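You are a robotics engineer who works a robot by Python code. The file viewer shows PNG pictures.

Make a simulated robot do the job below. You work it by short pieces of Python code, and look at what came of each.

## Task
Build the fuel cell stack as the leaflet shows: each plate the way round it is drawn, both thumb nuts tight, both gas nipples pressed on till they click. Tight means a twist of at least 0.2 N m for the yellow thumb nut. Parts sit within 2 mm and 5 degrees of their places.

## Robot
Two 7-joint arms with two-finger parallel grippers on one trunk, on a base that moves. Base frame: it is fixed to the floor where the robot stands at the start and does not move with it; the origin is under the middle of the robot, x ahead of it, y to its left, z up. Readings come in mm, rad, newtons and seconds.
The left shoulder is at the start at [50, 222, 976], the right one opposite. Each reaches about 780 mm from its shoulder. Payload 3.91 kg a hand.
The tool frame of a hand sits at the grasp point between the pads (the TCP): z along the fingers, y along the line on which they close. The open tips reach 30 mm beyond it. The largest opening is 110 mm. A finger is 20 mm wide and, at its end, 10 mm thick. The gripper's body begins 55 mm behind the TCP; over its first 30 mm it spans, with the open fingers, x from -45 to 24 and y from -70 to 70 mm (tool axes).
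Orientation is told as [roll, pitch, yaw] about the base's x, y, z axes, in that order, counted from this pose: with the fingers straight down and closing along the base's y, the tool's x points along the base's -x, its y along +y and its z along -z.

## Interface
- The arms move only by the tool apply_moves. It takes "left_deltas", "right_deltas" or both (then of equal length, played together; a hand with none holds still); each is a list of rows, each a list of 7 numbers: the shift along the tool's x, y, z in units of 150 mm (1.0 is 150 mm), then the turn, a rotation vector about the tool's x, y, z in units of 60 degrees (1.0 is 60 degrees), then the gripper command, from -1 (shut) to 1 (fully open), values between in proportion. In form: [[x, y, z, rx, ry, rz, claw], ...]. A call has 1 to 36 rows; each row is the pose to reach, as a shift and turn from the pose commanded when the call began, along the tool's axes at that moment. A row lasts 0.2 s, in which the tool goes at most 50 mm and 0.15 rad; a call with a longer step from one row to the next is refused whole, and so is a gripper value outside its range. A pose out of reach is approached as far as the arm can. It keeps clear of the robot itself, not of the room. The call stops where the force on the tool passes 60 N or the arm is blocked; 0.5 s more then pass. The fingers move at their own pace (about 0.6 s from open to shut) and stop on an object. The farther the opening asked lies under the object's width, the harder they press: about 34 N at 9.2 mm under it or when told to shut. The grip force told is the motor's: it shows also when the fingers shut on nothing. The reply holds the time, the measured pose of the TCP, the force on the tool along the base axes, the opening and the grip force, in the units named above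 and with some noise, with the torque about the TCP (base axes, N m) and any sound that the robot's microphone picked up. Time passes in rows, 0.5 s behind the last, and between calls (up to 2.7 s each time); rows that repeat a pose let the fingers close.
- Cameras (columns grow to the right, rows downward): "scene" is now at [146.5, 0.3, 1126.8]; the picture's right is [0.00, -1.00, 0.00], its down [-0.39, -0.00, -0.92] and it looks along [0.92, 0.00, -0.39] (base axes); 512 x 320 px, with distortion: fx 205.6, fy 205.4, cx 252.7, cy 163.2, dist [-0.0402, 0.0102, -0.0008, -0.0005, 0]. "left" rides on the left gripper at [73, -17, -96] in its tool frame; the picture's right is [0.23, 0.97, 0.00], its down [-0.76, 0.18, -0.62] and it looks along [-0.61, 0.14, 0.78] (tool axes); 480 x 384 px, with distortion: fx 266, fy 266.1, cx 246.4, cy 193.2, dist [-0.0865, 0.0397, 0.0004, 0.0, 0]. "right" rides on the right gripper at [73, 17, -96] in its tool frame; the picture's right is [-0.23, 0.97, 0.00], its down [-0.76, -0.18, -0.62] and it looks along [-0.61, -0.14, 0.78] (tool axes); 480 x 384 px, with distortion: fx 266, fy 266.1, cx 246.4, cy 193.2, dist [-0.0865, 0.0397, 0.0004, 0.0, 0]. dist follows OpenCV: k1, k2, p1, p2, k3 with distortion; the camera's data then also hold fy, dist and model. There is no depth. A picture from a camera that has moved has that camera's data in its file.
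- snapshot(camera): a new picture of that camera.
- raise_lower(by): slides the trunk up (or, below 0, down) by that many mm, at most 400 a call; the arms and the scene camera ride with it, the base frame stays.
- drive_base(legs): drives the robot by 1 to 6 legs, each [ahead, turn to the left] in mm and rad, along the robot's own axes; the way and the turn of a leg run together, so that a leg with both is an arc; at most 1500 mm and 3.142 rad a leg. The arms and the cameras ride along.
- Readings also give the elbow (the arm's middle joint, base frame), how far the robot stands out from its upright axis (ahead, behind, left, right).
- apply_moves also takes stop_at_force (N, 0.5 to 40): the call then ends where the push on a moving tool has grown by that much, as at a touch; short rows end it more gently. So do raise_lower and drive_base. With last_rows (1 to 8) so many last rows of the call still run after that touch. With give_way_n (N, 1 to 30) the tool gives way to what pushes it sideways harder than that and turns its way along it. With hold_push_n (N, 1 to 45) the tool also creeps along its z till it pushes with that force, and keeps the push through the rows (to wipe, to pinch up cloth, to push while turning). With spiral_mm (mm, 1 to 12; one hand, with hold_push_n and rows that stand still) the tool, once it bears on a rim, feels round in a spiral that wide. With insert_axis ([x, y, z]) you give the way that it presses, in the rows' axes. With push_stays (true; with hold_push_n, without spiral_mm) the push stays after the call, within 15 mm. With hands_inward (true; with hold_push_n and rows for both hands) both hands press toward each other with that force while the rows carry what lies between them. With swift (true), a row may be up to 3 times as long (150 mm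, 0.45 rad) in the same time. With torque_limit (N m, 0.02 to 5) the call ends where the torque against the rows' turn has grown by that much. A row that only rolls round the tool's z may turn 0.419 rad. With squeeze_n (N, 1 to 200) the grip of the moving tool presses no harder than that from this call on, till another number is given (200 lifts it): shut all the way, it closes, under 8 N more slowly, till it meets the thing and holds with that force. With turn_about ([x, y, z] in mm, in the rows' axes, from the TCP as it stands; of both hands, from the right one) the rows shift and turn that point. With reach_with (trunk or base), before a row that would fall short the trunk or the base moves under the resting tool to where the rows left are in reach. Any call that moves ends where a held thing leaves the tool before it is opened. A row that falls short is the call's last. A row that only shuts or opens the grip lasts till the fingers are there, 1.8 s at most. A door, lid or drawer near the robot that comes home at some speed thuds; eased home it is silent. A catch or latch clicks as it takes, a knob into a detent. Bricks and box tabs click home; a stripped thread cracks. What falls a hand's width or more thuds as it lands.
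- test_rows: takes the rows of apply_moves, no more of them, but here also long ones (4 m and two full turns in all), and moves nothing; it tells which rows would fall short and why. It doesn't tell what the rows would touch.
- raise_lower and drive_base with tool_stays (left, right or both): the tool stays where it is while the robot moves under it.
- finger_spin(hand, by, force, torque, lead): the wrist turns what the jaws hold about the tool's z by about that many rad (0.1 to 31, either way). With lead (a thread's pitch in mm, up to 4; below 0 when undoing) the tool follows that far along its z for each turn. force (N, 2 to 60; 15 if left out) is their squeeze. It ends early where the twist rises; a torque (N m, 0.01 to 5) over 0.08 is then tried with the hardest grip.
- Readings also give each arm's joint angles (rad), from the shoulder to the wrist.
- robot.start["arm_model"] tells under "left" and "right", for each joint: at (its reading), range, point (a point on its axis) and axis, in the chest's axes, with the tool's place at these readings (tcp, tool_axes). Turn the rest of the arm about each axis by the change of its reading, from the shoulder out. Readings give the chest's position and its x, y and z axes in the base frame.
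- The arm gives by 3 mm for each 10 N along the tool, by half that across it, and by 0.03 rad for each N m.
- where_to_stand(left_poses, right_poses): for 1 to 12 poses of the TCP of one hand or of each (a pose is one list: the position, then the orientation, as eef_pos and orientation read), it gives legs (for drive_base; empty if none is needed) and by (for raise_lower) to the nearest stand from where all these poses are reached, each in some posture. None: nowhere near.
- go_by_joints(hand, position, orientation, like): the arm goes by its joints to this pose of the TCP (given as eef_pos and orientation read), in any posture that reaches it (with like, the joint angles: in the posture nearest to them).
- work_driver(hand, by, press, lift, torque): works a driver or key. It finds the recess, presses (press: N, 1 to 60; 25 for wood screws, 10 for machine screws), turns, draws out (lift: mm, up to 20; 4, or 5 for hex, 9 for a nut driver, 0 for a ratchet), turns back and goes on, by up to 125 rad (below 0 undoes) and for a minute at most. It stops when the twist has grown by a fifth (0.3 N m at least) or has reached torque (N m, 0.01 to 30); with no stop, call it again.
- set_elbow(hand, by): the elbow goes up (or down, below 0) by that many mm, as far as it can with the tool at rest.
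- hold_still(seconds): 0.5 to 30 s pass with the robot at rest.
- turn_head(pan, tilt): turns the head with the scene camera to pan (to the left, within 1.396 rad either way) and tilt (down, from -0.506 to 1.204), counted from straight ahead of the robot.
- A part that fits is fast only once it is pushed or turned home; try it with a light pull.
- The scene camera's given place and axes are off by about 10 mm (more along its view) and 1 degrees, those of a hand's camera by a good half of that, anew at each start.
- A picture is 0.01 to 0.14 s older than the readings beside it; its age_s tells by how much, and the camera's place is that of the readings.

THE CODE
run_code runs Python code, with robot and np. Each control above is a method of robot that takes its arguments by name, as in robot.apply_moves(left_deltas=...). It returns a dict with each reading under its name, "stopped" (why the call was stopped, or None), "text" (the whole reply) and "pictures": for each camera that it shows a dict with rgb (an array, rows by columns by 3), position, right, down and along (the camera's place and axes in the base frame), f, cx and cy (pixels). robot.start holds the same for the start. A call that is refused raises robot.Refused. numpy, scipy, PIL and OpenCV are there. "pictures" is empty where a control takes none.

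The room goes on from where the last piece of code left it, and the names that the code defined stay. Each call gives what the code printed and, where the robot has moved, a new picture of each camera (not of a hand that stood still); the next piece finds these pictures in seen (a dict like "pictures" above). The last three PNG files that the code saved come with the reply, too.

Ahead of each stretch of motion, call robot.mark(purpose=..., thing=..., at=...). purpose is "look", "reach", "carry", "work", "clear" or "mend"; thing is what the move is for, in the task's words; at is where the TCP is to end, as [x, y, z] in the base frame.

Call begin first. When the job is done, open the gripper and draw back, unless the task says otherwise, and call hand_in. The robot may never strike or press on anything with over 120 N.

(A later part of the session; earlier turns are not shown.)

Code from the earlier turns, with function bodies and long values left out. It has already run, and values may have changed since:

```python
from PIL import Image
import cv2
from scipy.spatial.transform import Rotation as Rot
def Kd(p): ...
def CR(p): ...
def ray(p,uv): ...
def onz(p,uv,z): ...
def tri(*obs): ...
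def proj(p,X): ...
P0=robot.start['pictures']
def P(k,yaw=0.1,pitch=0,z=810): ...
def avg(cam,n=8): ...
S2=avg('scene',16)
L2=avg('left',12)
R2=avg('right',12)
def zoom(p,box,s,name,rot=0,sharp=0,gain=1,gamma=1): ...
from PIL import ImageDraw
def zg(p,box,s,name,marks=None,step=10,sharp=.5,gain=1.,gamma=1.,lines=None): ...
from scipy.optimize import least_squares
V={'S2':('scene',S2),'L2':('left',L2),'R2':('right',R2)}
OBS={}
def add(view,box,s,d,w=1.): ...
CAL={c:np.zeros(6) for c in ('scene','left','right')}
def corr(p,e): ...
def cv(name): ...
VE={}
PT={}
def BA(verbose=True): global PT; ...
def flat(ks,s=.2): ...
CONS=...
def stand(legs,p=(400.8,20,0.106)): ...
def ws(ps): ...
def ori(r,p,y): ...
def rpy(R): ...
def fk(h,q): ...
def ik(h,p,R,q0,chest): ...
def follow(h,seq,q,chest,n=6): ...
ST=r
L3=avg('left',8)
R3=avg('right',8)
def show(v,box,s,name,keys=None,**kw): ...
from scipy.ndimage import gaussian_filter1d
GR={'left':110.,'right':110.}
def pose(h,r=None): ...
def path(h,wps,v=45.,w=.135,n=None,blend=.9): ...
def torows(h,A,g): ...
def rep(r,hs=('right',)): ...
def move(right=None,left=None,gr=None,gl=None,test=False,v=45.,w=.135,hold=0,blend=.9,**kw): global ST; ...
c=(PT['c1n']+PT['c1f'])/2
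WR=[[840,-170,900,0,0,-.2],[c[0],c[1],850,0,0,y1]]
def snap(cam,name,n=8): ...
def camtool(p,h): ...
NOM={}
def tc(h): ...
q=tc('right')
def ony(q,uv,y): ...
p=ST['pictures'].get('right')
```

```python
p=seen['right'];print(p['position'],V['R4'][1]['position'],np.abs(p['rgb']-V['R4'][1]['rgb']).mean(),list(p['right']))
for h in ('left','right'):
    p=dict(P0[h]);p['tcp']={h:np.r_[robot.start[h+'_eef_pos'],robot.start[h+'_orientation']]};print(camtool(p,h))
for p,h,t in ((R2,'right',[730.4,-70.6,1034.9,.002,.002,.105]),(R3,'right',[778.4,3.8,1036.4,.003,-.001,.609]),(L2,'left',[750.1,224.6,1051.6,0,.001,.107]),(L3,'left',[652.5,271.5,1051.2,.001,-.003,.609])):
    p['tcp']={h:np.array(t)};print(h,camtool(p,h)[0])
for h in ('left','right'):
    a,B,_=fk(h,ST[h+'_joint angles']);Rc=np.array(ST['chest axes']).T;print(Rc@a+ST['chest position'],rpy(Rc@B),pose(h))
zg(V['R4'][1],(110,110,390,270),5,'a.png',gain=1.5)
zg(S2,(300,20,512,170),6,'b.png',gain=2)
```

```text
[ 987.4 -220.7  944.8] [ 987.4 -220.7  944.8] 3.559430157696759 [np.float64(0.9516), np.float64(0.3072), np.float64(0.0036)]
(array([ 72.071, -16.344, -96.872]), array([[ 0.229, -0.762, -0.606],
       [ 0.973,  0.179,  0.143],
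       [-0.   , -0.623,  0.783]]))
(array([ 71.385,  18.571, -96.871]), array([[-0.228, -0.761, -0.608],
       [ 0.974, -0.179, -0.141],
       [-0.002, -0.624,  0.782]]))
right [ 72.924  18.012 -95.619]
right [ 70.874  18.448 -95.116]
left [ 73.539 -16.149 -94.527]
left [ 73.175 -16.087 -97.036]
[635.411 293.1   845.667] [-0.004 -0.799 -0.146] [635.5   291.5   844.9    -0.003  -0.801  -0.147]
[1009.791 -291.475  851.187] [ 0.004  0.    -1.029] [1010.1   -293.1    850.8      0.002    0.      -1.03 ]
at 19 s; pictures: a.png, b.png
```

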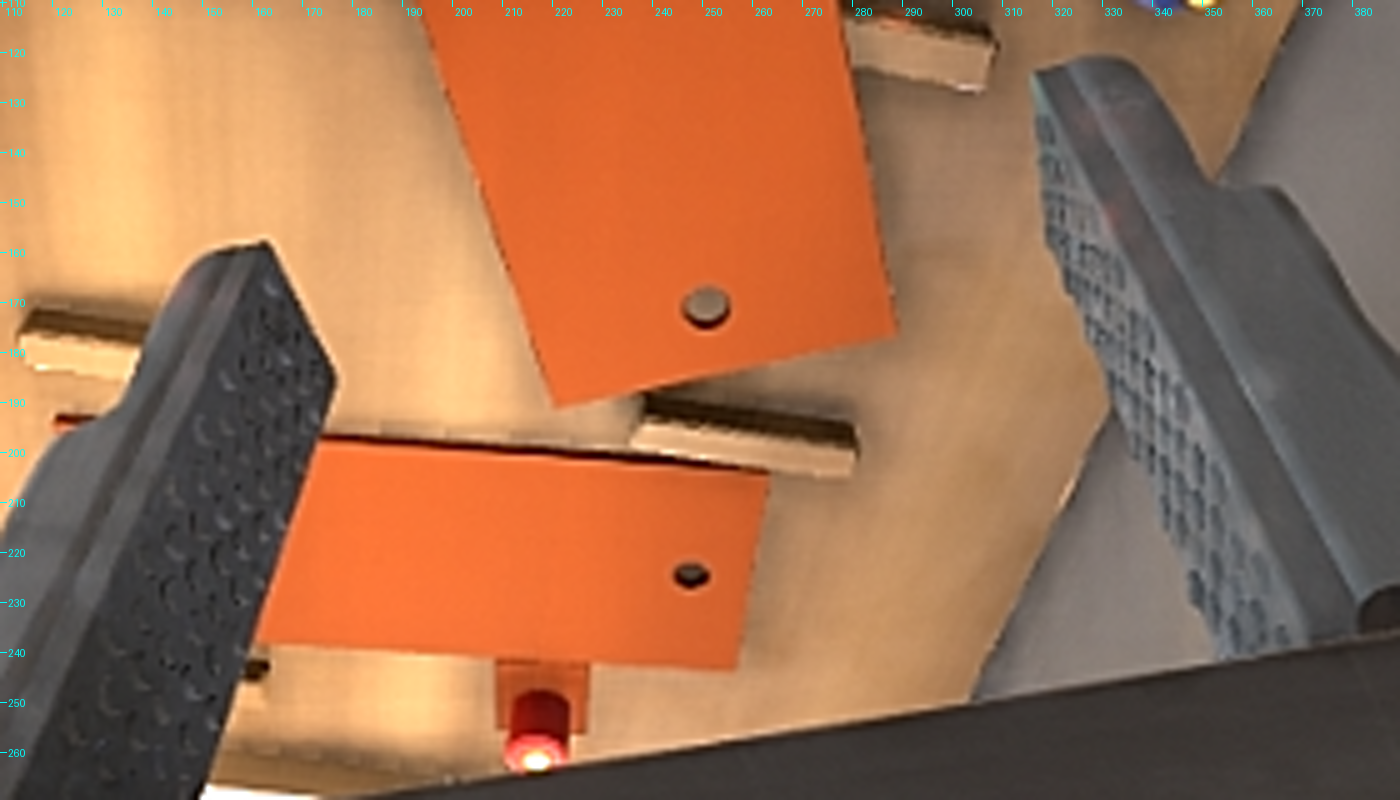

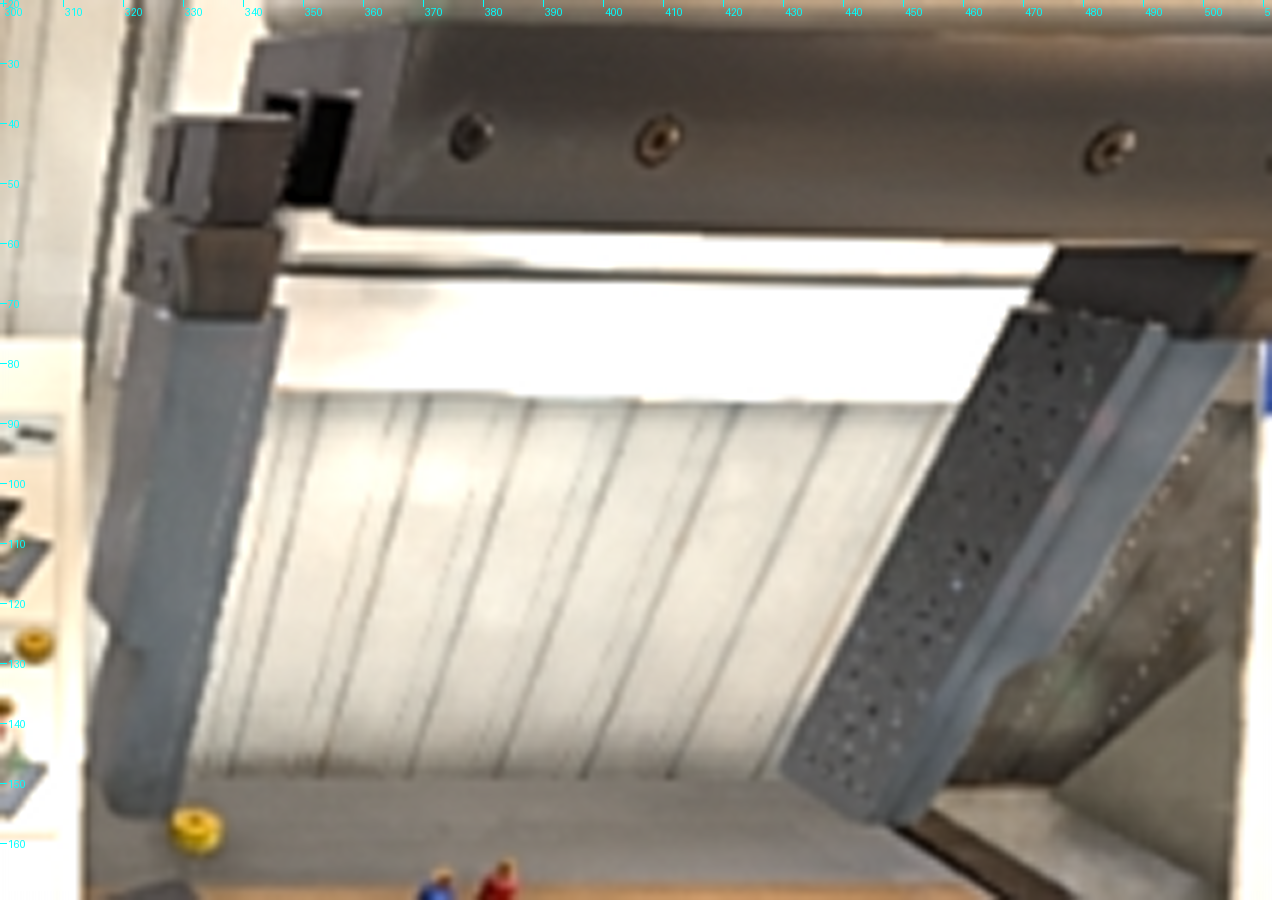

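```python
for h,sg in (('right',1),('left',-1)):
    B=np.array([[-.2285*sg,-.7620,-.6060],[.9735,-.1787*sg,-.1422*sg],[0,-.6226,.7826]]);u,_,vt=np.linalg.svd(B);B=u@vt
    NOM[h]['position']=np.array([72.7,17.1*sg,-95.9]);NOM[h]['right'],NOM[h]['down'],NOM[h]['along']=B.T
def fuse(p,h,k=.6):
    if p.get('fused'): return
    t=p['tcp'][h];R=ori(*t[3:]);p['raw']=(p['position'].copy(),CR(p))
    p['position']=(1-k)*p['position']+k*(t[:3]+R@NOM[h]['position'])
    B=(1-k)*CR(p)+k*R@CR(NOM[h]);p['right'],p['down'],p['along']=B.T;p['fused']=True
for v,(cam,p) in V.items():
    if cam!='scene': fuse(p,cam)
FING={'right':[((347,117.7),1,55),((137.5,163.5),1,-55),((315.7,123.8),1,40),((163,157.3),1,-40),((153.3,189.9),-1,-55),((177.5,185.2),-1,-40)],
      'left':[((158.9,122.1),1,-55),((158.5,151.5),-1,-55),((348.1,161.1),1,55),((335.5,183.9),-1,55)]}
def fing(P,C):
    res=[]
    for h in FING:
        q=corr(NOM[h],C[h]);X=np.array([onz(q,f[0],30) for f in FING[h]]);s=np.array([f[1] for f in FING[h]])
        res+=list((X[:,1]-[f[2] for f in FING[h]])/.5)+[(X[s>0,0].mean()+X[s<0,0].mean())/2/.5]
    return np.array(res)
print(fing(PT,CAL)*.5)
add('L4',(120,25),5,{'lab1':(286,362),'lab2':(856,422),'lab3':(314,402),'lab4':(850,461),'fFR':(88,333),'nut1':(753,204)})
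add('S4',(225,100),6,{'m1n':(438,765),'m1f':(317,530),'d2n':(665,759),'d2f':(513,522),'d3n':(900,692),'d3f':(716,479),'m2l':(1051,616),'d1n':(224,430),'d1f':(126,299),'c1n':(443,384),'c1f':(592,278),'c2n':(860,396),'c2f':(703,271),'tpn':(1049,342),'tpf':(887,222),'nut2':(198,200),'c1b':(471,428),'c1a':(376,371),'m1a':(533,785),'m1b':(368,815),'m1c':(373,503),'m1d':(236,511)})
add('S4',(0,205),8,{'bFR':(558,463),'bBR':(660,219),'rodR':(540,340),'lab1':(417,691),'lab3':(452,611)})
add('S2',(305,145),7,{'nut2':(194,80)})
from scipy.sparse import lil_matrix
VS={}
def BA(verbose=True):
    from collections import Counter
    cnt=Counter(k for v,k in OBS); names=[k for k in cnt if cnt[k]>=2]; views=[v for v in V if any(vv==v for vv,k in OBS)]; cams=list(CAL)
    X0=[PT[k] if k in PT else tri(*[(cv(v),o[0]) for (v,kk),o in OBS.items() if kk==k])[0] for k in names]
    x0=np.concatenate([CAL[c] for c in cams]+[VE.get(v,np.zeros(6)) for v in views]+X0)
    byv={v:[(names.index(k),o[0],o[1]) for (vv,k),o in OBS.items() if vv==v and k in names] for v in views}
    n0=18+6*len(views)
    def f(x,det=False):
        X=x[n0:].reshape(-1,3);res=[];D={}
        for i,c in enumerate(cams):
            s=(np.array([7,7,12]),.015) if c=='scene' else (np.array([3.5,3.5,7]),.008)
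            res+=[x[6*i:6*i+3]/s[0],x[6*i+3:6*i+6]/s[1]]
        for j,v in enumerate(views):
            c,p=V[v];i=cams.index(c);e=x[18+6*j:24+6*j];s=VS.get(v,(1.5,.003) if c=='scene' else (.7,.0018))
            res+=[e[:3]/s[0],e[3:]/s[1]]
            if not byv[v]: continue
            q=corr(p,x[6*i:6*i+6]+e)
            d=proj(q,X[[b[0] for b in byv[v]]])-np.array([b[1] for b in byv[v]])
            D[v]=d;res.append((d*np.array([b[2] for b in byv[v]])[:,None]).ravel()/.35)
        Pd=dict(zip(names,X));Cd={c:x[6*i:6*i+6] for i,c in enumerate(cams)}
        for g in CONS: res.append(np.atleast_1d(g(Pd,Cd)))
        return D if det else np.concatenate(res)
    s=least_squares(f,x0,x_scale='jac',loss='soft_l1',f_scale=2.,max_nfev=15,ftol=1e-5)
    x=s.x
    for i,c in enumerate(cams): CAL[c]=x[6*i:6*i+6]
    for j,v in enumerate(views): VE[v]=x[18+6*j:24+6*j]
    PT.update(dict(zip(names,x[n0:].reshape(-1,3))))
    sd=np.sqrt(np.diag(np.linalg.inv(s.jac.T@s.jac)))
    D=f(x,True)
    for i,c in enumerate(cams): print(c,CAL[c][:3].round(1),(CAL[c][3:]*1000).round(1),'sd',sd[6*i:6*i+3].round(1),(sd[6*i+3:6*i+6]*1000).round(1))
    for v in D:
        e=np.linalg.norm(D[v],axis=1);print(v,'rms %.2f'%np.sqrt((e**2).mean()),(CR(V[v][1])@VE[v][:3]).round(1),(CR(V[v][1])@VE[v][3:]*1000).round(1),[(names[b[0]],float(round(ee,1))) for b,ee in zip(byv[v],e) if ee>.9])
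    if verbose:
        for i,k in enumerate(names):
            if verbose is True or k in verbose: print(k,PT[k].round(1),sd[n0+3*i:n0+3*i+3].round(1))
for v in ('S2','L2','R2'): VS[v]=(2,.003)
CONS.append(fing)
CONS.append(lambda P,C:(lambda d:(d-d.mean())/.2)(np.array([np.linalg.norm(P[a]-P[b]) for a,b in [('rodL','rodR')]+[(k+'n',k+'f') for k in ('m1','d1','d2','d3','c1','c2','tp')]])))
BA();print(fing(PT,CAL)*.5,np.linalg.norm(PT['rodL']-PT['rodR']))
```

```text
[-1.244 -2.606 -1.544 -2.303 -2.18  -1.931  2.072 -2.443 -2.005  0.926  0.642  0.326]
scene [-2.   8.8  4.7] [-17.4  -0.8  -3.6] sd [1.7 1.8 1.4] [3.8 3.  2.9]
left [-4.4  2.5 -9.2] [ 4.5 -3.2  7.6] sd [0.6 0.7 0.7] [3.4 3.3 2.3]
right [ 3.5 -1.   5.4] [-0.6 -5.8  8.6] sd [0.5 0.6 0.6] [3.  2.4 2.2]
S2 rms 0.28 [-0.6 -0.5 -0.5] [0.2 0.3 0.1] []
L2 rms 0.23 [-1.3  0.2  0.6] [-0.   1.2  0.1] []
R2 rms 0.34 [-1.9  1.9  1. ] [-1.9  0.2 -0.9] [('fFR', 1.0)]
L3 rms 0.30 [ 0.5 -0.1  0.1] [-0.2 -1.1 -0.7] []
R3 rms 0.29 [ 0.2 -0.4 -0.1] [ 0.3  0.2 -0.3] []
R4 rms 0.13 [0.  0.3 0.1] [ 0.2 -0.1 -0. ] []
L4 rms 0.52 [-0.3 -0.1 -0.2] [0.4 0.7 0.5] [('tipL', 1.3)]
S4 rms 0.27 [ 0.3  0.3 -0.1] [-0.3  0.4  0. ] [('rodR', 1.0)]
bFR [763.1 200.9 774.1] [0.8 0.6 0.9]
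bFL [750.4 330.  774.3] [1.  0.8 0.9]
bBR [818.5 207.  774.3] [0.9 0.7 0.9]
bBL [805.6 335.4 774.3] [1.1 0.9 0.9]
rodR [789.9 215.8 774.5] [0.9 0.6 0.9]
rodL [779.1 320.9 774.4] [1.  0.7 0.9]
tipR [789.8 215.8 832.8] [0.9 0.6 1.1]
tipL [779.1 321.  832.5] [1.  0.7 0.9]
nut1 [658.6 288.9 763.8] [0.9 0.7 0.9]
lab1 [727.  212.  763.1] [0.8 0.6 0.9]
lab2 [716.6 312.  763.1] [1.  0.7 0.9]
lab3 [741.4 213.8 763.3] [0.9 0.6 0.9]
lab4 [731.2 313.6 763.2] [1.  0.7 0.9]
fBR [856.5 186.5 761.9] [1.  0.7 1.3]
fFR [729.  173.9 761.7] [0.8 0.6 0.9]
m1n [ 786.1 -178.   763.9] [0.8 0.9 1.6]
m1f [ 890.9 -164.3  764. ] [0.9 0.8 1.3]
d2n [ 775.3 -246.2  768.3] [0.9 1.  1.5]
d2f [ 880.4 -235.7  768.5] [0.9 0.9 1.3]
d3n [ 787.5 -333.9  768.2] [0.9 1.2 1.4]
d3f [ 892.6 -323.   768. ] [0.8 0.9 1.1]
m2l [ 812.9 -411.   764.3] [1.8 3.  2.9]
d1n [ 942.4 -137.8  772.4] [1.7 0.9 2.1]
d1f [1044.1 -109.7  768.9] [1.8 0.9 1.7]
c1n [ 975.3 -239.5  759.8] [0.8 0.8 1.1]
c1f [1028.8 -329.9  771.2] [0.9 1.  1.2]
c2n [ 944.8 -421.6  756.9] [1.2 1.7 1.7]
c2f [1048.2 -399.4  756.9] [1.2 1.6 1.7]
tpn [ 955.5 -517.5  769.2] [3.6 5.  3.7]
tpf [1060.2 -503.5  770. ] [3.4 3.7 2.7]
trayFL [ 742.3 -115.2  752.7] [1.  0.9 2.3]
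blue [1072.  -259.7  779.5] [1.1 1.  1.6]
red [1084.9 -295.3  778.5] [4.1 2.8 3.5]
c1a [ 992.5 -214.9  756.3] [2.4 1.5 2.7]
c1b [ 943.7 -242.2  761. ] [1.9 1.5 2.3]
c1c [1059.7 -326.9  769.1] [1.2 1.3 1.8]
c1d [1011.2 -354.8  772.4] [0.9 1.4 1.7]
c2a [ 936.9 -447.8  758.8] [3.6 4.8 4.1]
c2b [ 926.9 -396.5  756.8] [0.9 1.2 1.3]
d1a [ 939.6 -168.   775. ] [2.  1.3 2.6]
d1b [ 923.6 -115.5  767. ] [1.9 1.  2.6]
d1c [1063.3 -132.5  771.8] [5.1 1.5 4.1]
m1a [ 777.9 -206.4  759.1] [1.2 1.3 2.3]
m1b [ 771.6 -152.1  765.2] [1.2 1.  2.2]
m1c [ 908.1 -190.8  758.1] [1.5 1.2 2.1]
m1d [ 899.9 -134.9  768.6] [1.5 0.9 2. ]
post1 [ 953.1 -282.9  779.5] [0.8 0.8 1.1]
nut2 [1140.5 -158.6  762.6] [10.   2.7  5.9]
[ 0.168 -0.348  0.034 -0.111 -0.005  0.177  0.257 -0.278  0.026  0.243 -0.123  0.115] 105.65489631012102
at 19 s; pictures: none, as the robot has not moved
```

```python
HH=53.
def fitplate(obs,x0,prior=None,quiet=False):
    """obs: (camera, uv, model point, weight); pose as TCP-like: frame has z down"""
    def f(x):
        R=ori(*x[3:]);r=[(proj(q,x[:3]+R@np.array(m,float))[0]-uv)*w for q,uv,m,w in obs]
        if prior is not None: r.append((x-prior[0])/prior[1]*.35)
        return np.concatenate(r)
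    s=least_squares(f,np.array(x0,float),x_scale=[1,1,1,.01,.01,.01])
    if not quiet: print('plate',s.x,'sd',np.sqrt(np.diag(np.linalg.inv(s.jac.T@s.jac)))*.35,'rms',np.sqrt((s.fun**2).mean()).round(2))
    return s.x
def obsof(d): return [(cv(v),o[0],d[k],o[1]) for (v,k),o in OBS.items() if k in d]
def ortho(q,x,name,ext=(90,65),s=7,dz=0,gain=1.2,fx=0,op=None):
    """picture of the plane of pose x; picture right = tool -x, down = tool -y"""
    R=ori(*x[3:]);a=-np.arange(-ext[0]*s,ext[0]*s)/s;b=-np.arange(-ext[1]*s,ext[1]*s)/s
    A,B=np.meshgrid(a,b);X=x[:3]+np.stack([A,B,A*0+dz],-1).reshape(-1,3)@R.T
    c=(X-q['position'])@CR(q);n=c[:,:2]/c[:,2:];k1,k2,p1,p2,_=q['dist'];r2=(n**2).sum(1);g=1+k1*r2+k2*r2**2
    u=q['f']*(n[:,0]*g+2*p1*n[:,0]*n[:,1]+p2*(r2+2*n[:,0]**2))+q['cx'];v=q['fy']*(n[:,1]*g+p1*(r2+2*n[:,1]**2)+2*p2*n[:,0]*n[:,1])+q['cy']
    im=cv2.remap(q['rgb'].astype(np.float32),u.reshape(A.shape).astype(np.float32),v.reshape(A.shape).astype(np.float32),cv2.INTER_CUBIC)
    im=Image.fromarray(np.clip(im*gain,0,255).astype(np.uint8));d=ImageDraw.Draw(im);T=lambda x,y:((ext[0]-x)*s,(ext[1]-y)*s)
    for t in range(-80,81,10):
        d.line([T(t,ext[1]),T(t,ext[1]-1)],fill='cyan');d.text(T(t,ext[1]-1),str(t),fill='cyan');d.line([T(ext[0],t),T(ext[0]-1,t)],fill='cyan');d.text(T(ext[0]-1,t),str(t),fill='cyan')
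    for sx in(-1,1):
        for m in [(65*sx,28),(65*sx,-28),(HH*sx,0),(0,28*sx)]:
            X_,Y_=T(*m);d.line([X_-6,Y_,X_+6,Y_],fill='lime');d.line([X_,Y_-6,X_,Y_+6],fill='lime')
        if op: d.polygon([T(fx+10,sx*op/2),T(fx-10,sx*op/2),T(fx-10,sx*(op/2+10)),T(fx+10,sx*(op/2+10))],outline='magenta')
    im.save(name)
C1=fitplate(obsof({'c1n':(HH,0,0),'c1f':(-HH,0,0),'c1a':(65,28,0),'c1b':(65,-28,0),'c1c':(-65,28,0),'c1d':(-65,-28,0)}),[1002,-285,765,0,0,-1.03])
ortho(cv('R4'),C1,'a.png',op=68)
q=cv('R4')
print('stick end',tri((q,(302,125.5)),(cv('R3'),(145/6-.5,991/6-.5)),(cv('R2'),(824/5-.5,60+927/5-.5))),tri((q,(307,123.5)),(cv('R3'),(145/6-.5,991/6-.5)),(cv('R2'),(824/5-.5,60+927/5-.5))))
```

```text
plate [1002.138 -284.872  764.69    -0.059   -0.106   -1.035] sd [0.126 0.139 0.238 0.009 0.003 0.002] rms 0.25
stick end (array([1054.081, -283.549,  765.1  ]), [2.7, 1.7, 1.0]) (array([1056.895, -284.078,  762.636]), [0.4, 0.4, 0.0])
at 19 s; pictures: a.png
```

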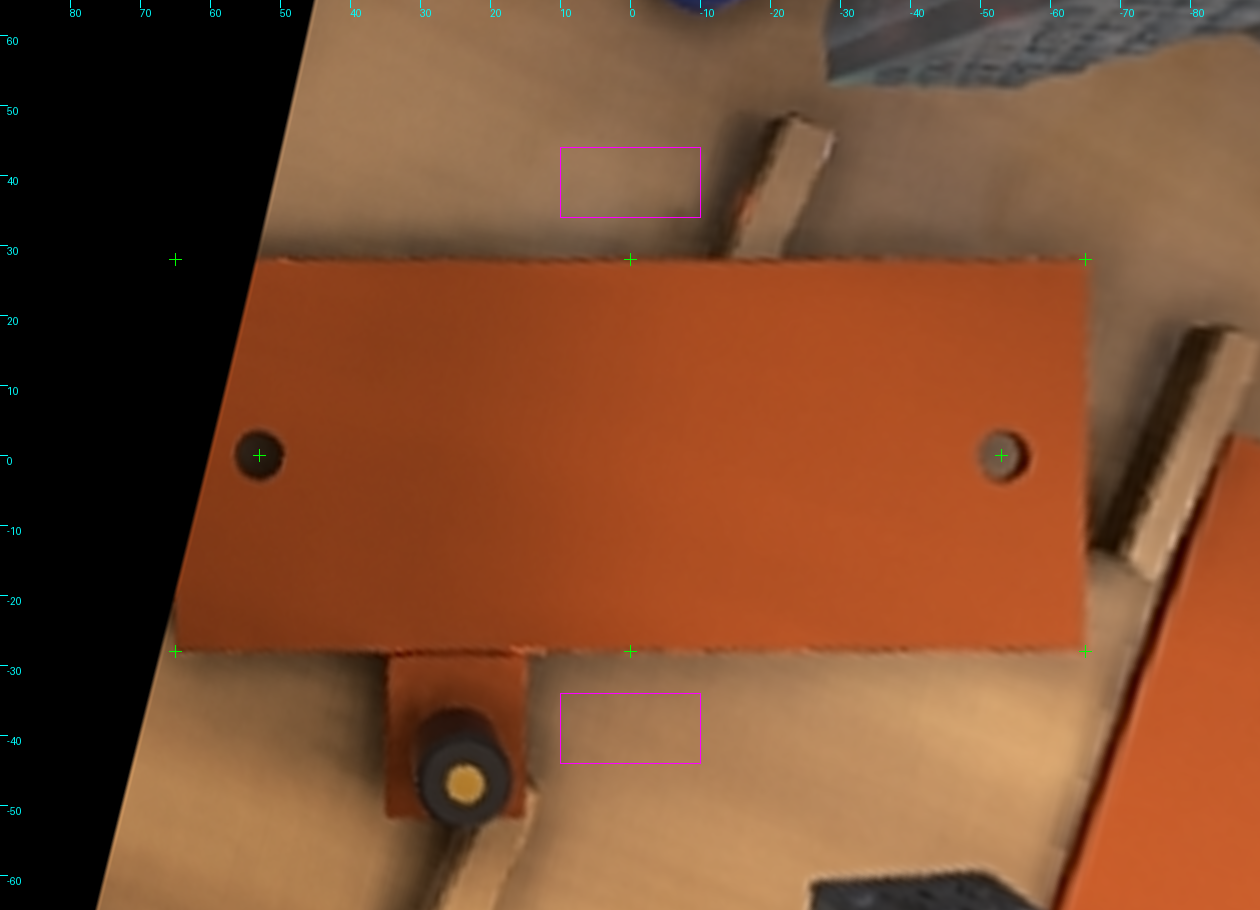

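```python
from scipy.ndimage import map_coordinates
def off(x,d): return np.r_[x[:3]+ori(*x[3:])@np.array(d,float),x[3:]]
def snap(cam,name,n=6):
    p=avg(cam,n);p['tcp']={h:pose(h) for h in ('left','right')};p['w']={h:ST[h+'_width'] for h in ('left','right')}
    if cam!='scene': fuse(p,cam)
    V[name]=(cam,p);return cv(name)
def hidden(q,X):
    out=np.zeros(len(X),bool)
    for h in ('left','right'):
        t=q['tcp'][h];R=ori(*t[3:]);o=R.T@(q['position']-t[:3]);D=(X-t[:3])@R-o;w=q['w'][h]/2
        for lo,hi in [((-12,w-2.5,-60),(12,w+19,32)),((-12,-w-19,-60),(12,-w+2.5,32)),((-45,-75,-90),(25,75,-54))]:
            a=(np.array(lo)-o)/D;b=(np.array(hi)-o)/D;t0=np.minimum(a,b).max(1);t1=np.maximum(a,b).min(1)
            out|=(t0<t1)&(t0<1.0)&(t1>0)
    return out
def circle(c,r,n,sg):
    a=np.arange(n)*2*np.pi/n;N=np.c_[np.cos(a),np.sin(a),0*a];return np.array(c)+r*N,sg*N
def pmodel(skip=None,holes=True):
    M=[];N=[]
    for s in(-1,1):
        for x in np.arange(-62,63,3.): M.append((x,28*s,0));N.append((0,s,0))
        for y in np.arange(-25,26,2.5): M.append((65*s,y,0));N.append((s,0,0))
        if holes: a,b=circle((HH*s,0,0),3.55,16,-1);M+=list(a);N+=list(b)
    M=np.array(M,float);N=np.array(N,float);k=np.ones(len(M),bool) if skip is None else ~skip(M)
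    return M[k],N[k]
def edges(q,x,M,N,rng,thr=14):
    R=ori(*x[3:]);X=x[:3]+M@R.T;T=np.cross(N,[0,0,1.])@R.T;uv=proj(q,X);tg=proj(q,X+.2*T)-uv;n=np.c_[tg[:,1],-tg[:,0]];n/=np.linalg.norm(n,axis=1)[:,None]
    n*=np.sign((n*(proj(q,X+.2*N@R.T)-uv)).sum(1))[:,None]
    ok=~hidden(q,X)&(uv>rng+1).all(1)&(uv[:,0]<q['rgb'].shape[1]-rng-1)&(uv[:,1]<q['rgb'].shape[0]-rng-1)
    s=np.arange(-rng,rng+.01,.25);Pp=uv[:,None]+s[None,:,None]*n[:,None];tg/=np.linalg.norm(tg,axis=1)[:,None]
    pr=np.mean([np.stack([map_coordinates(q['rgb'][...,c].astype(float),[Pp[...,1]+o*tg[:,None,1],Pp[...,0]+o*tg[:,None,0]],order=1,mode='nearest') for c in range(3)],-1) for o in(-.6,0,.6)],0)
    g=np.linalg.norm(gaussian_filter1d(pr,1.8,axis=1,order=1,mode='nearest'),axis=2)*4
    I=[];U=[]
    for i in np.where(ok)[0]:
        gi=g[i];pk=np.where((gi[1:-1]>gi[:-2])&(gi[1:-1]>=gi[2:])&(gi[1:-1]>max(thr,.45*gi.max())))[0]+1
        if len(pk):
            j=pk[0];d=.5*(gi[j-1]-gi[j+1])/(gi[j-1]-2*gi[j]+gi[j+1]);I.append(i);U.append(uv[i]+n[i]*(s[j]+.25*d))
    return np.array(I,int),np.array(U).reshape(-1,2),n[I]
def edgefit(qs,x0,model,rngs=(6,4,2.5,2.5),ps=(3,3,3,.05,.05,.05),quiet=False,thr=14):
    M,N=model;x=np.array(x0,float);x0=x.copy()
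    if isinstance(qs,dict): qs=[qs]
    for rng in rngs:
        E=[edges(q,x,M,N,rng,thr) for q in qs]
        def f(x):
            R=ori(*x[3:]);return np.concatenate([((proj(q,x[:3]+M[I]@R.T)-U)*n).sum(1) for q,(I,U,n) in zip(qs,E) if len(I)]+[(x-x0)/ps*.3])
        s=least_squares(f,x,x_scale=[1,1,1,.01,.01,.01],loss='cauchy',f_scale=.3 if rng<4 else 1.);x=s.x
    if not quiet: print('edgefit',x,'n',[len(e[0]) for e in E],'med',np.median(abs(s.fun)).round(2),'in',(abs(s.fun)<.6).mean().round(2))
    return x
def rel(x,t):
    R=ori(*t[3:]);return np.r_[R.T@(x[:3]-t[:3]),Rot.from_matrix(R.T@ori(*x[3:])).as_rotvec()]
MC1=pmodel(lambda M:(M[:,1]<-27)&(M[:,0]>11)&(M[:,0]<39))
V['R4'][1]['w']={'left':110,'right':80};V['L4'][1]['w']={'left':110,'right':80}
for v in ('R2','R3','L2','L3'):
    V[v][1]['w']={'left':110,'right':110}
    for h in ('left','right'): V[v][1]['tcp'].setdefault(h,np.array([0,0,2000,0,0,0.]))
C1=edgefit(cv('R4'),C1,MC1)
g=off(C1,(0,0,-24.5));robot.mark(purpose='reach',thing='copper plate with the black post',at=g[:3].tolist())
move([off(C1,(0,0,-42))],gr=70)
q=snap('right','R5');C1b=edgefit(q,C1,MC1);print(rel(C1b,pose('right')));ortho(q,C1b,'a.png',op=70)
```

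```text
edgefit [1001.897 -284.908  764.102   -0.044   -0.126   -1.035] n [117] med 0.14 in 0.98
right t 20.5 [ 999.4   -280.7    804.6     -0.044   -0.128   -1.029] F [0.0, 0.2, 0.1] T [-0.02, -0.03, 0.03] w 69.8 0.2 q [1.744, 1.587, -1.686, 1.862, -1.665, 1.714, -1.236] el [795.1, -465.6, 975.0]
  chest z 976.8 stopped None ["right joints allow a turn about the tool's z of: [4.189, -1.745]"]
edgefit [1002.922 -287.747  763.736   -0.085   -0.121   -1.076] n [21] med 0.25 in 0.59
[-2.574  1.211 41.52   0.047  0.01   0.046]
at 20 s; pictures: scene, right, a.png
```

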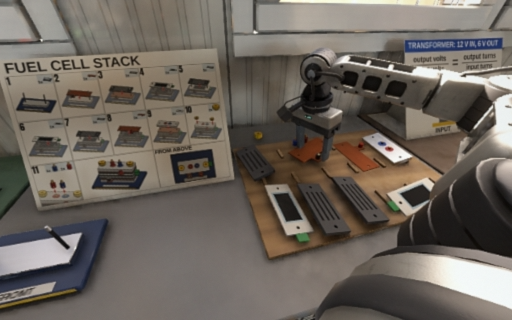

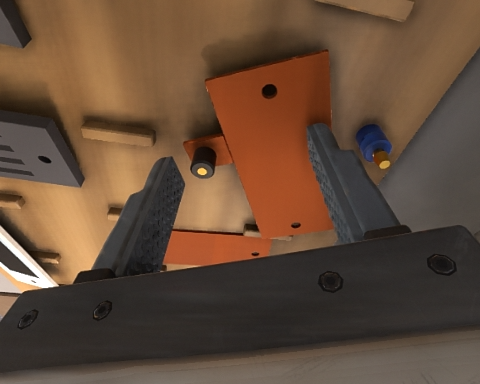

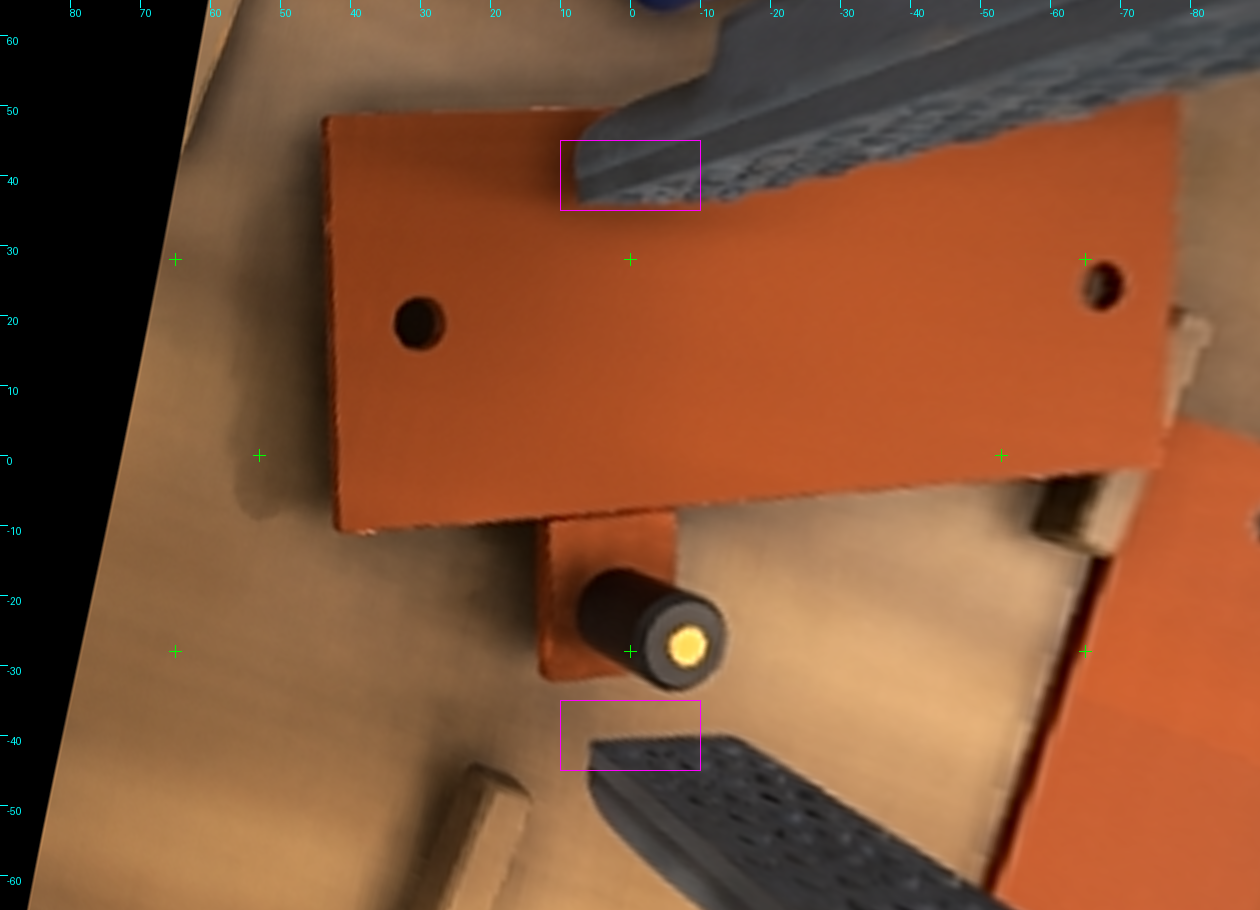

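```python
def unortho(q,x,px,ext=(90,65),s=7,dz=0): return proj(q,off(x,(ext[0]-px[0]/s,ext[1]-px[1]/s,dz))[:3])[0]
q=cv('R5');qs=snap('scene','S5',8)
ob=[(q,unortho(q,C1b,px),m,1.) for px,m in [((421,323),(HH,0,0)),((1103,286),(-HH,0,0)),((329,117),(65,28,0)),((342,533),(65,-28,0)),((1160,465),(-65,-28,0))]]
C1=fitplate(ob,[1030,-290,765,0,0,-1.03]);C1=edgefit(q,C1,MC1,rngs=(4,2.5,2.5));print(rel(C1,pose('right')));ortho(q,C1,'a.png',op=66)
print([off(C1,(a*65,b*28,0))[:3].round(1) for a in(1,-1) for b in(1,-1)])
show('R5',(0,0,480,290),3,'b.png',keys=['blue','red','d3f','c2f','d2f'])
zg(qs,(270,110,390,190),10,'c.png',marks=proj(qs,[off(C1,(a*65,b*28,0))[:3] for a in(1,-1) for b in(1,-1)]+[PT['red'],PT['blue'],PT['c2f'],PT['c2n']]),gain=1.4)
for k in('blue','red'): print(k,rel(np.r_[PT[k],0,0,0],C1)[:3])
```

```text
plate [1031.649 -295.667  764.787   -0.001   -0.005   -1.024] sd [0.126 0.181 0.326 0.01  0.004 0.002] rms 0.16
edgefit [1031.476 -295.518  764.924   -0.003   -0.007   -1.026] n [106] med 0.15 in 0.96
[-23.933  21.717  42.169  -0.041   0.121  -0.006]
[array([1021.7, -225.4,  764.4]), array([ 973.9, -254.4,  764.6]), array([1089.1, -336.6,  765.3]), array([1041.2, -365.6,  765.5])]
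R5 {'blue': (1163, 484), 'red': (1101, 623), 'd3f': (138, 472), 'c2f': (770, 758)}
blue [  9.574  53.148 -14.81 ]
red [-27.577  45.74  -13.532]
at 20 s; pictures: a.png, b.png, c.png
```

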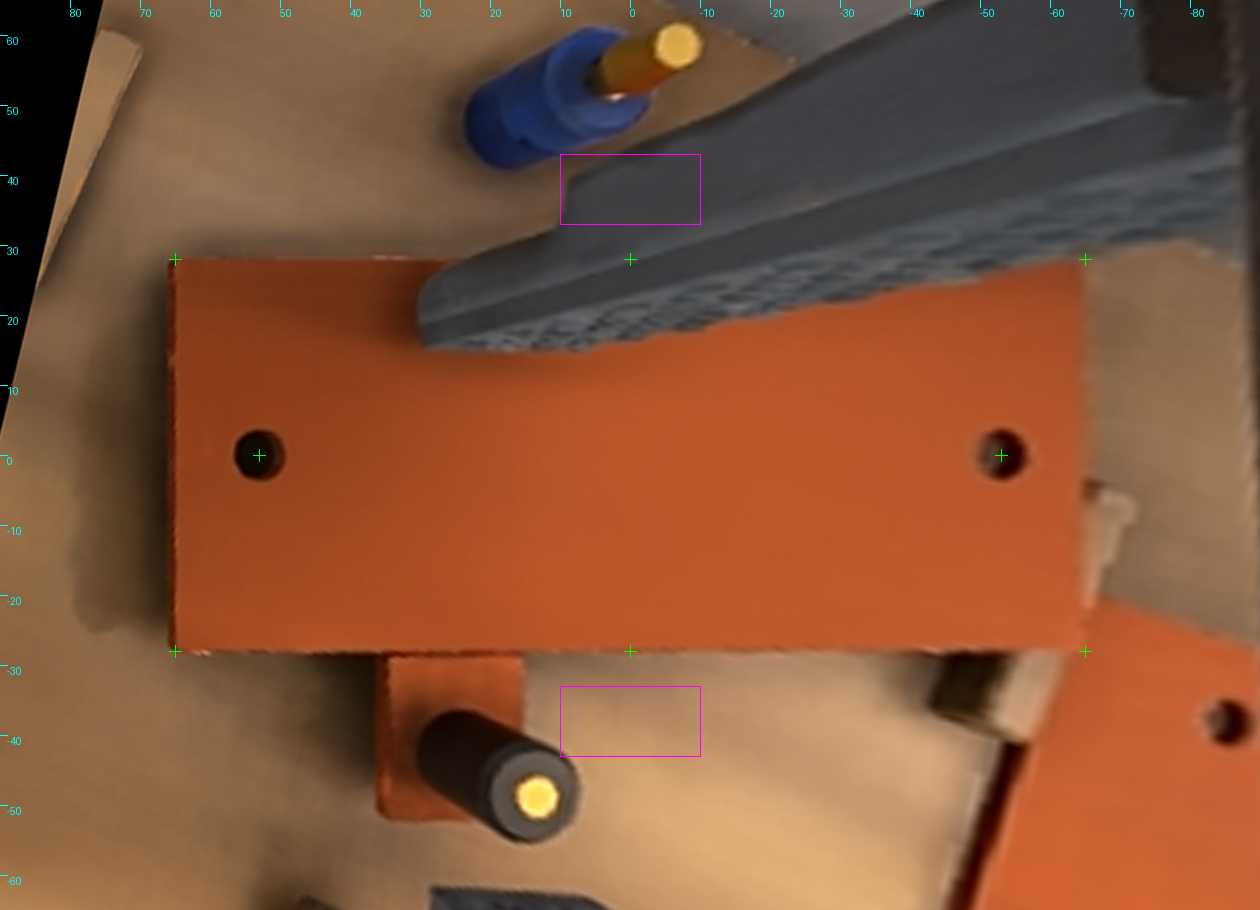

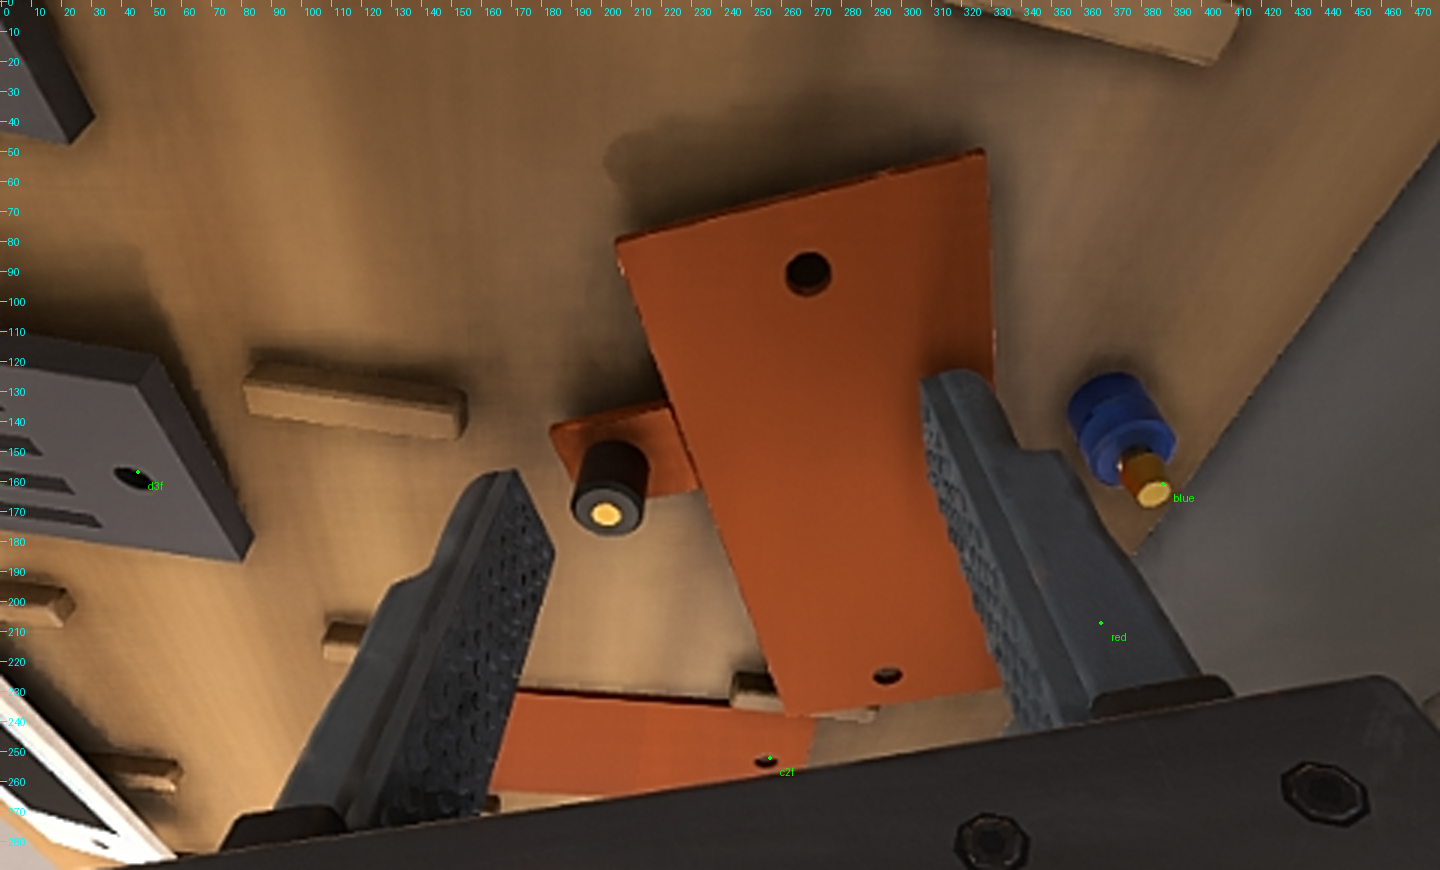

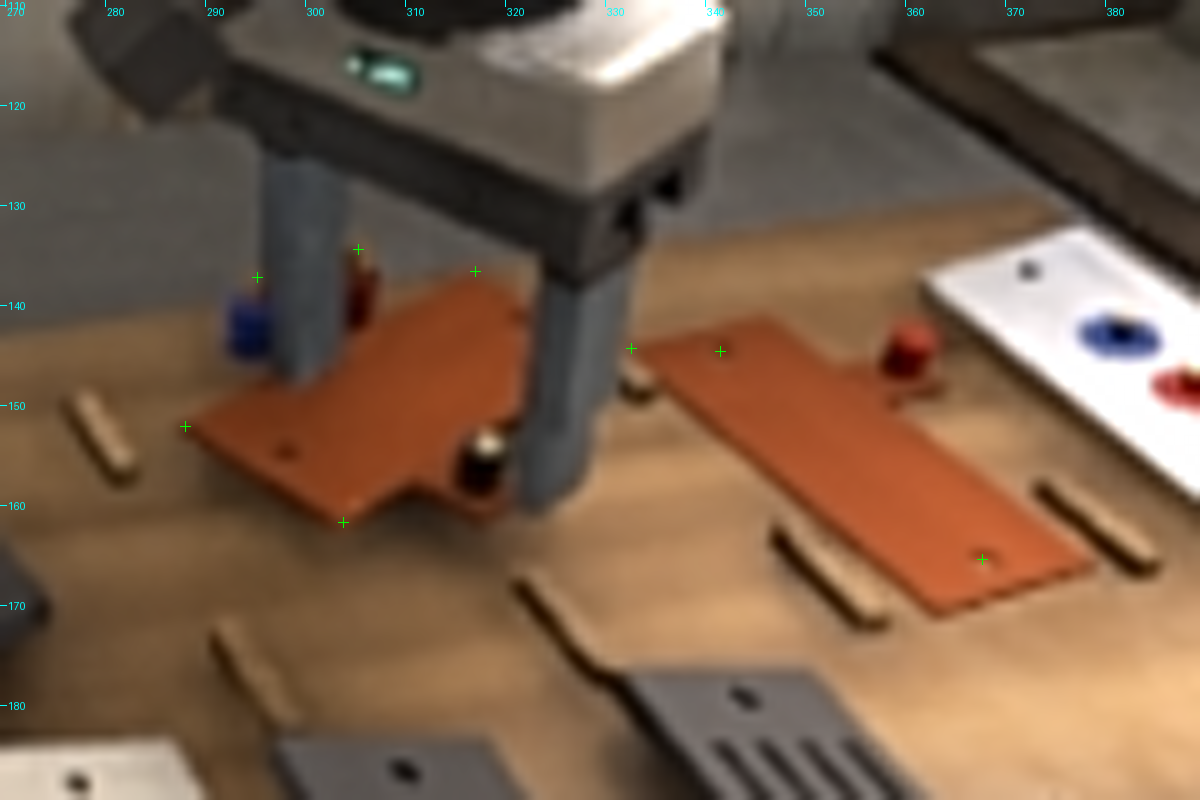

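```python
add('R5',(0,0),3,{'blue':(1154,494),'d3f':(132,477),'c2f':(766,762)})
C1[3:5]=0
g=off(C1,(-2,0,-24));robot.mark(purpose='reach',thing='copper plate with the black post',at=g[:3].tolist())
p=pose('right');w1=p.copy();w1[2]+=17
move([w1,off(C1,(-2,0,-57)),off(C1,(-2,0,-49))],gr=65,v=25,blend=.4)
q=snap('right','R6');C1=edgefit(q,C1,MC1);print(rel(C1,pose('right')));ortho(q,C1,'a.png',op=65,fx=-2)
```

```text
right t 21.7 [1033.1   -297.2    814.      -0.003   -0.001   -1.033] F [0.6, -0.2, -0.1] T [0.0, 0.0, 0.05] w 64.7 0.2 q [1.744, 1.576, -1.656, 1.655, -1.566, 1.662, -1.422] el [798.7, -459.8, 977.2]
  chest z 976.8 stopped None ["right joints allow a turn about the tool's z of: [4.363, -1.571]"]
edgefit [1031.606 -294.766  765.5      0.003   -0.004   -1.025] n [137] med 0.14 in 0.95
[ 2.904  0.109 48.497 -0.006 -0.003 -0.008]
at 22 s; pictures: scene, right, a.png
```

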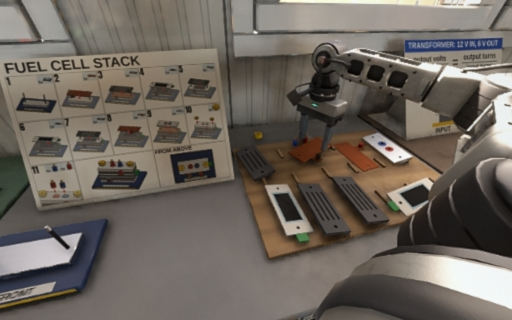

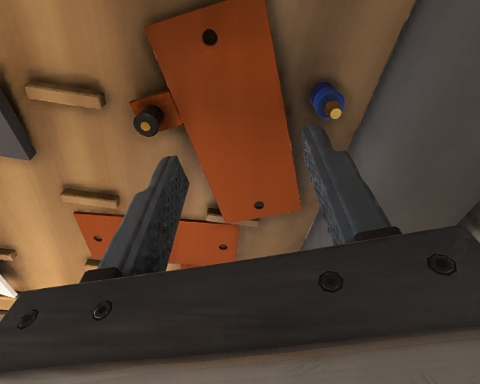

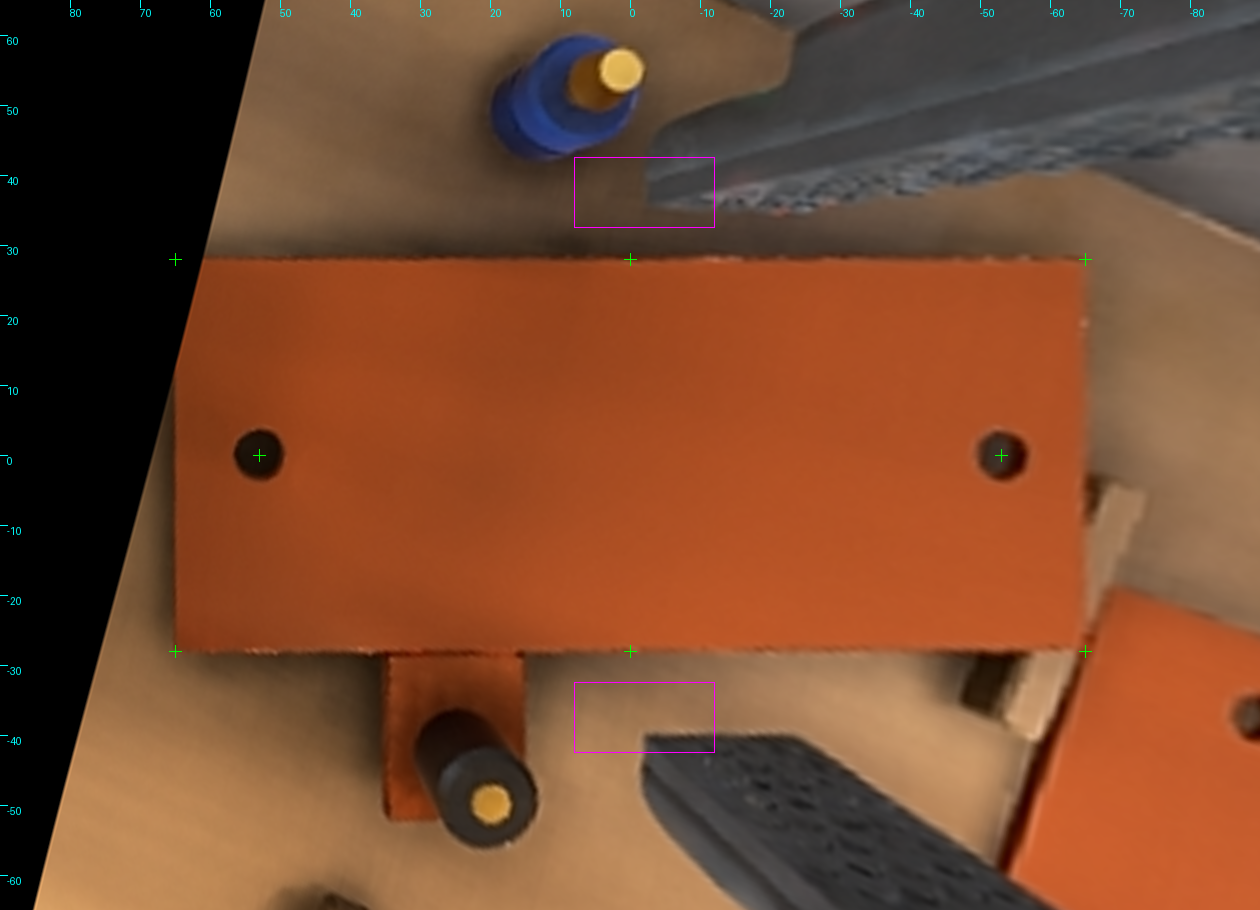

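```python
def grip(h,w,n=1,**kw):
    global ST
    ST=robot.apply_moves(**{h+'_deltas':[[0,0,0,0,0,0,float(np.clip(w/55-1,-1,1))]]*n},**kw);GR[h]=w;rep(ST,[h]);return ST
C1[3:5]=0
r=move([off(C1,(-3.5,-1.2,-36)),off(C1,(-3.5,-1.2,-24))],v=12,stop_at_force=5)
if not r['stopped']: grip('right',49,2)
q=snap('right','R7');X=edgefit(q,C1,MC1);print(rel(X,pose('right')));ortho(q,X,'a.png')
```

```text
right t 23.1 [1033.5   -297.     790.9     -0.004   -0.001   -1.024] F [0.1, -0.4, 0.2] T [0.02, 0.0, -0.02] w 64.7 0.1 q [1.698, 1.583, -1.684, 1.662, -1.573, 1.588, -1.433] el [798.9, -462.4, 975.9]
  chest z 976.8 stopped None ["right joints allow a turn about the tool's z of: [4.363, -1.571]"]
right t 23.9 [1033.9   -296.7    790.8      0.004    0.003   -1.021] F [1.4, 0.4, -1.1] T [-0.07, -0.06, -0.01] w 55.4 22.5 q [1.696, 1.587, -1.682, 1.662, -1.569, 1.581, -1.435] el [795.6, -463.8, 976.8]
  chest z 976.8 stopped None ['left_mean force: [0.01, 0.19, 0.26]', 'right_mean force: [0.8, 0.66, 0.16]', "right joints allow a turn about the tool's z of: [4.363, -1.571]"]
edgefit [1032.279 -294.31   766.591    0.007    0.001   -1.025] n [106] med 0.12 in 0.95
[ 2.812 -0.23  24.217 -0.003 -0.002  0.004]
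at 24 s; pictures: scene, right, a.png
```

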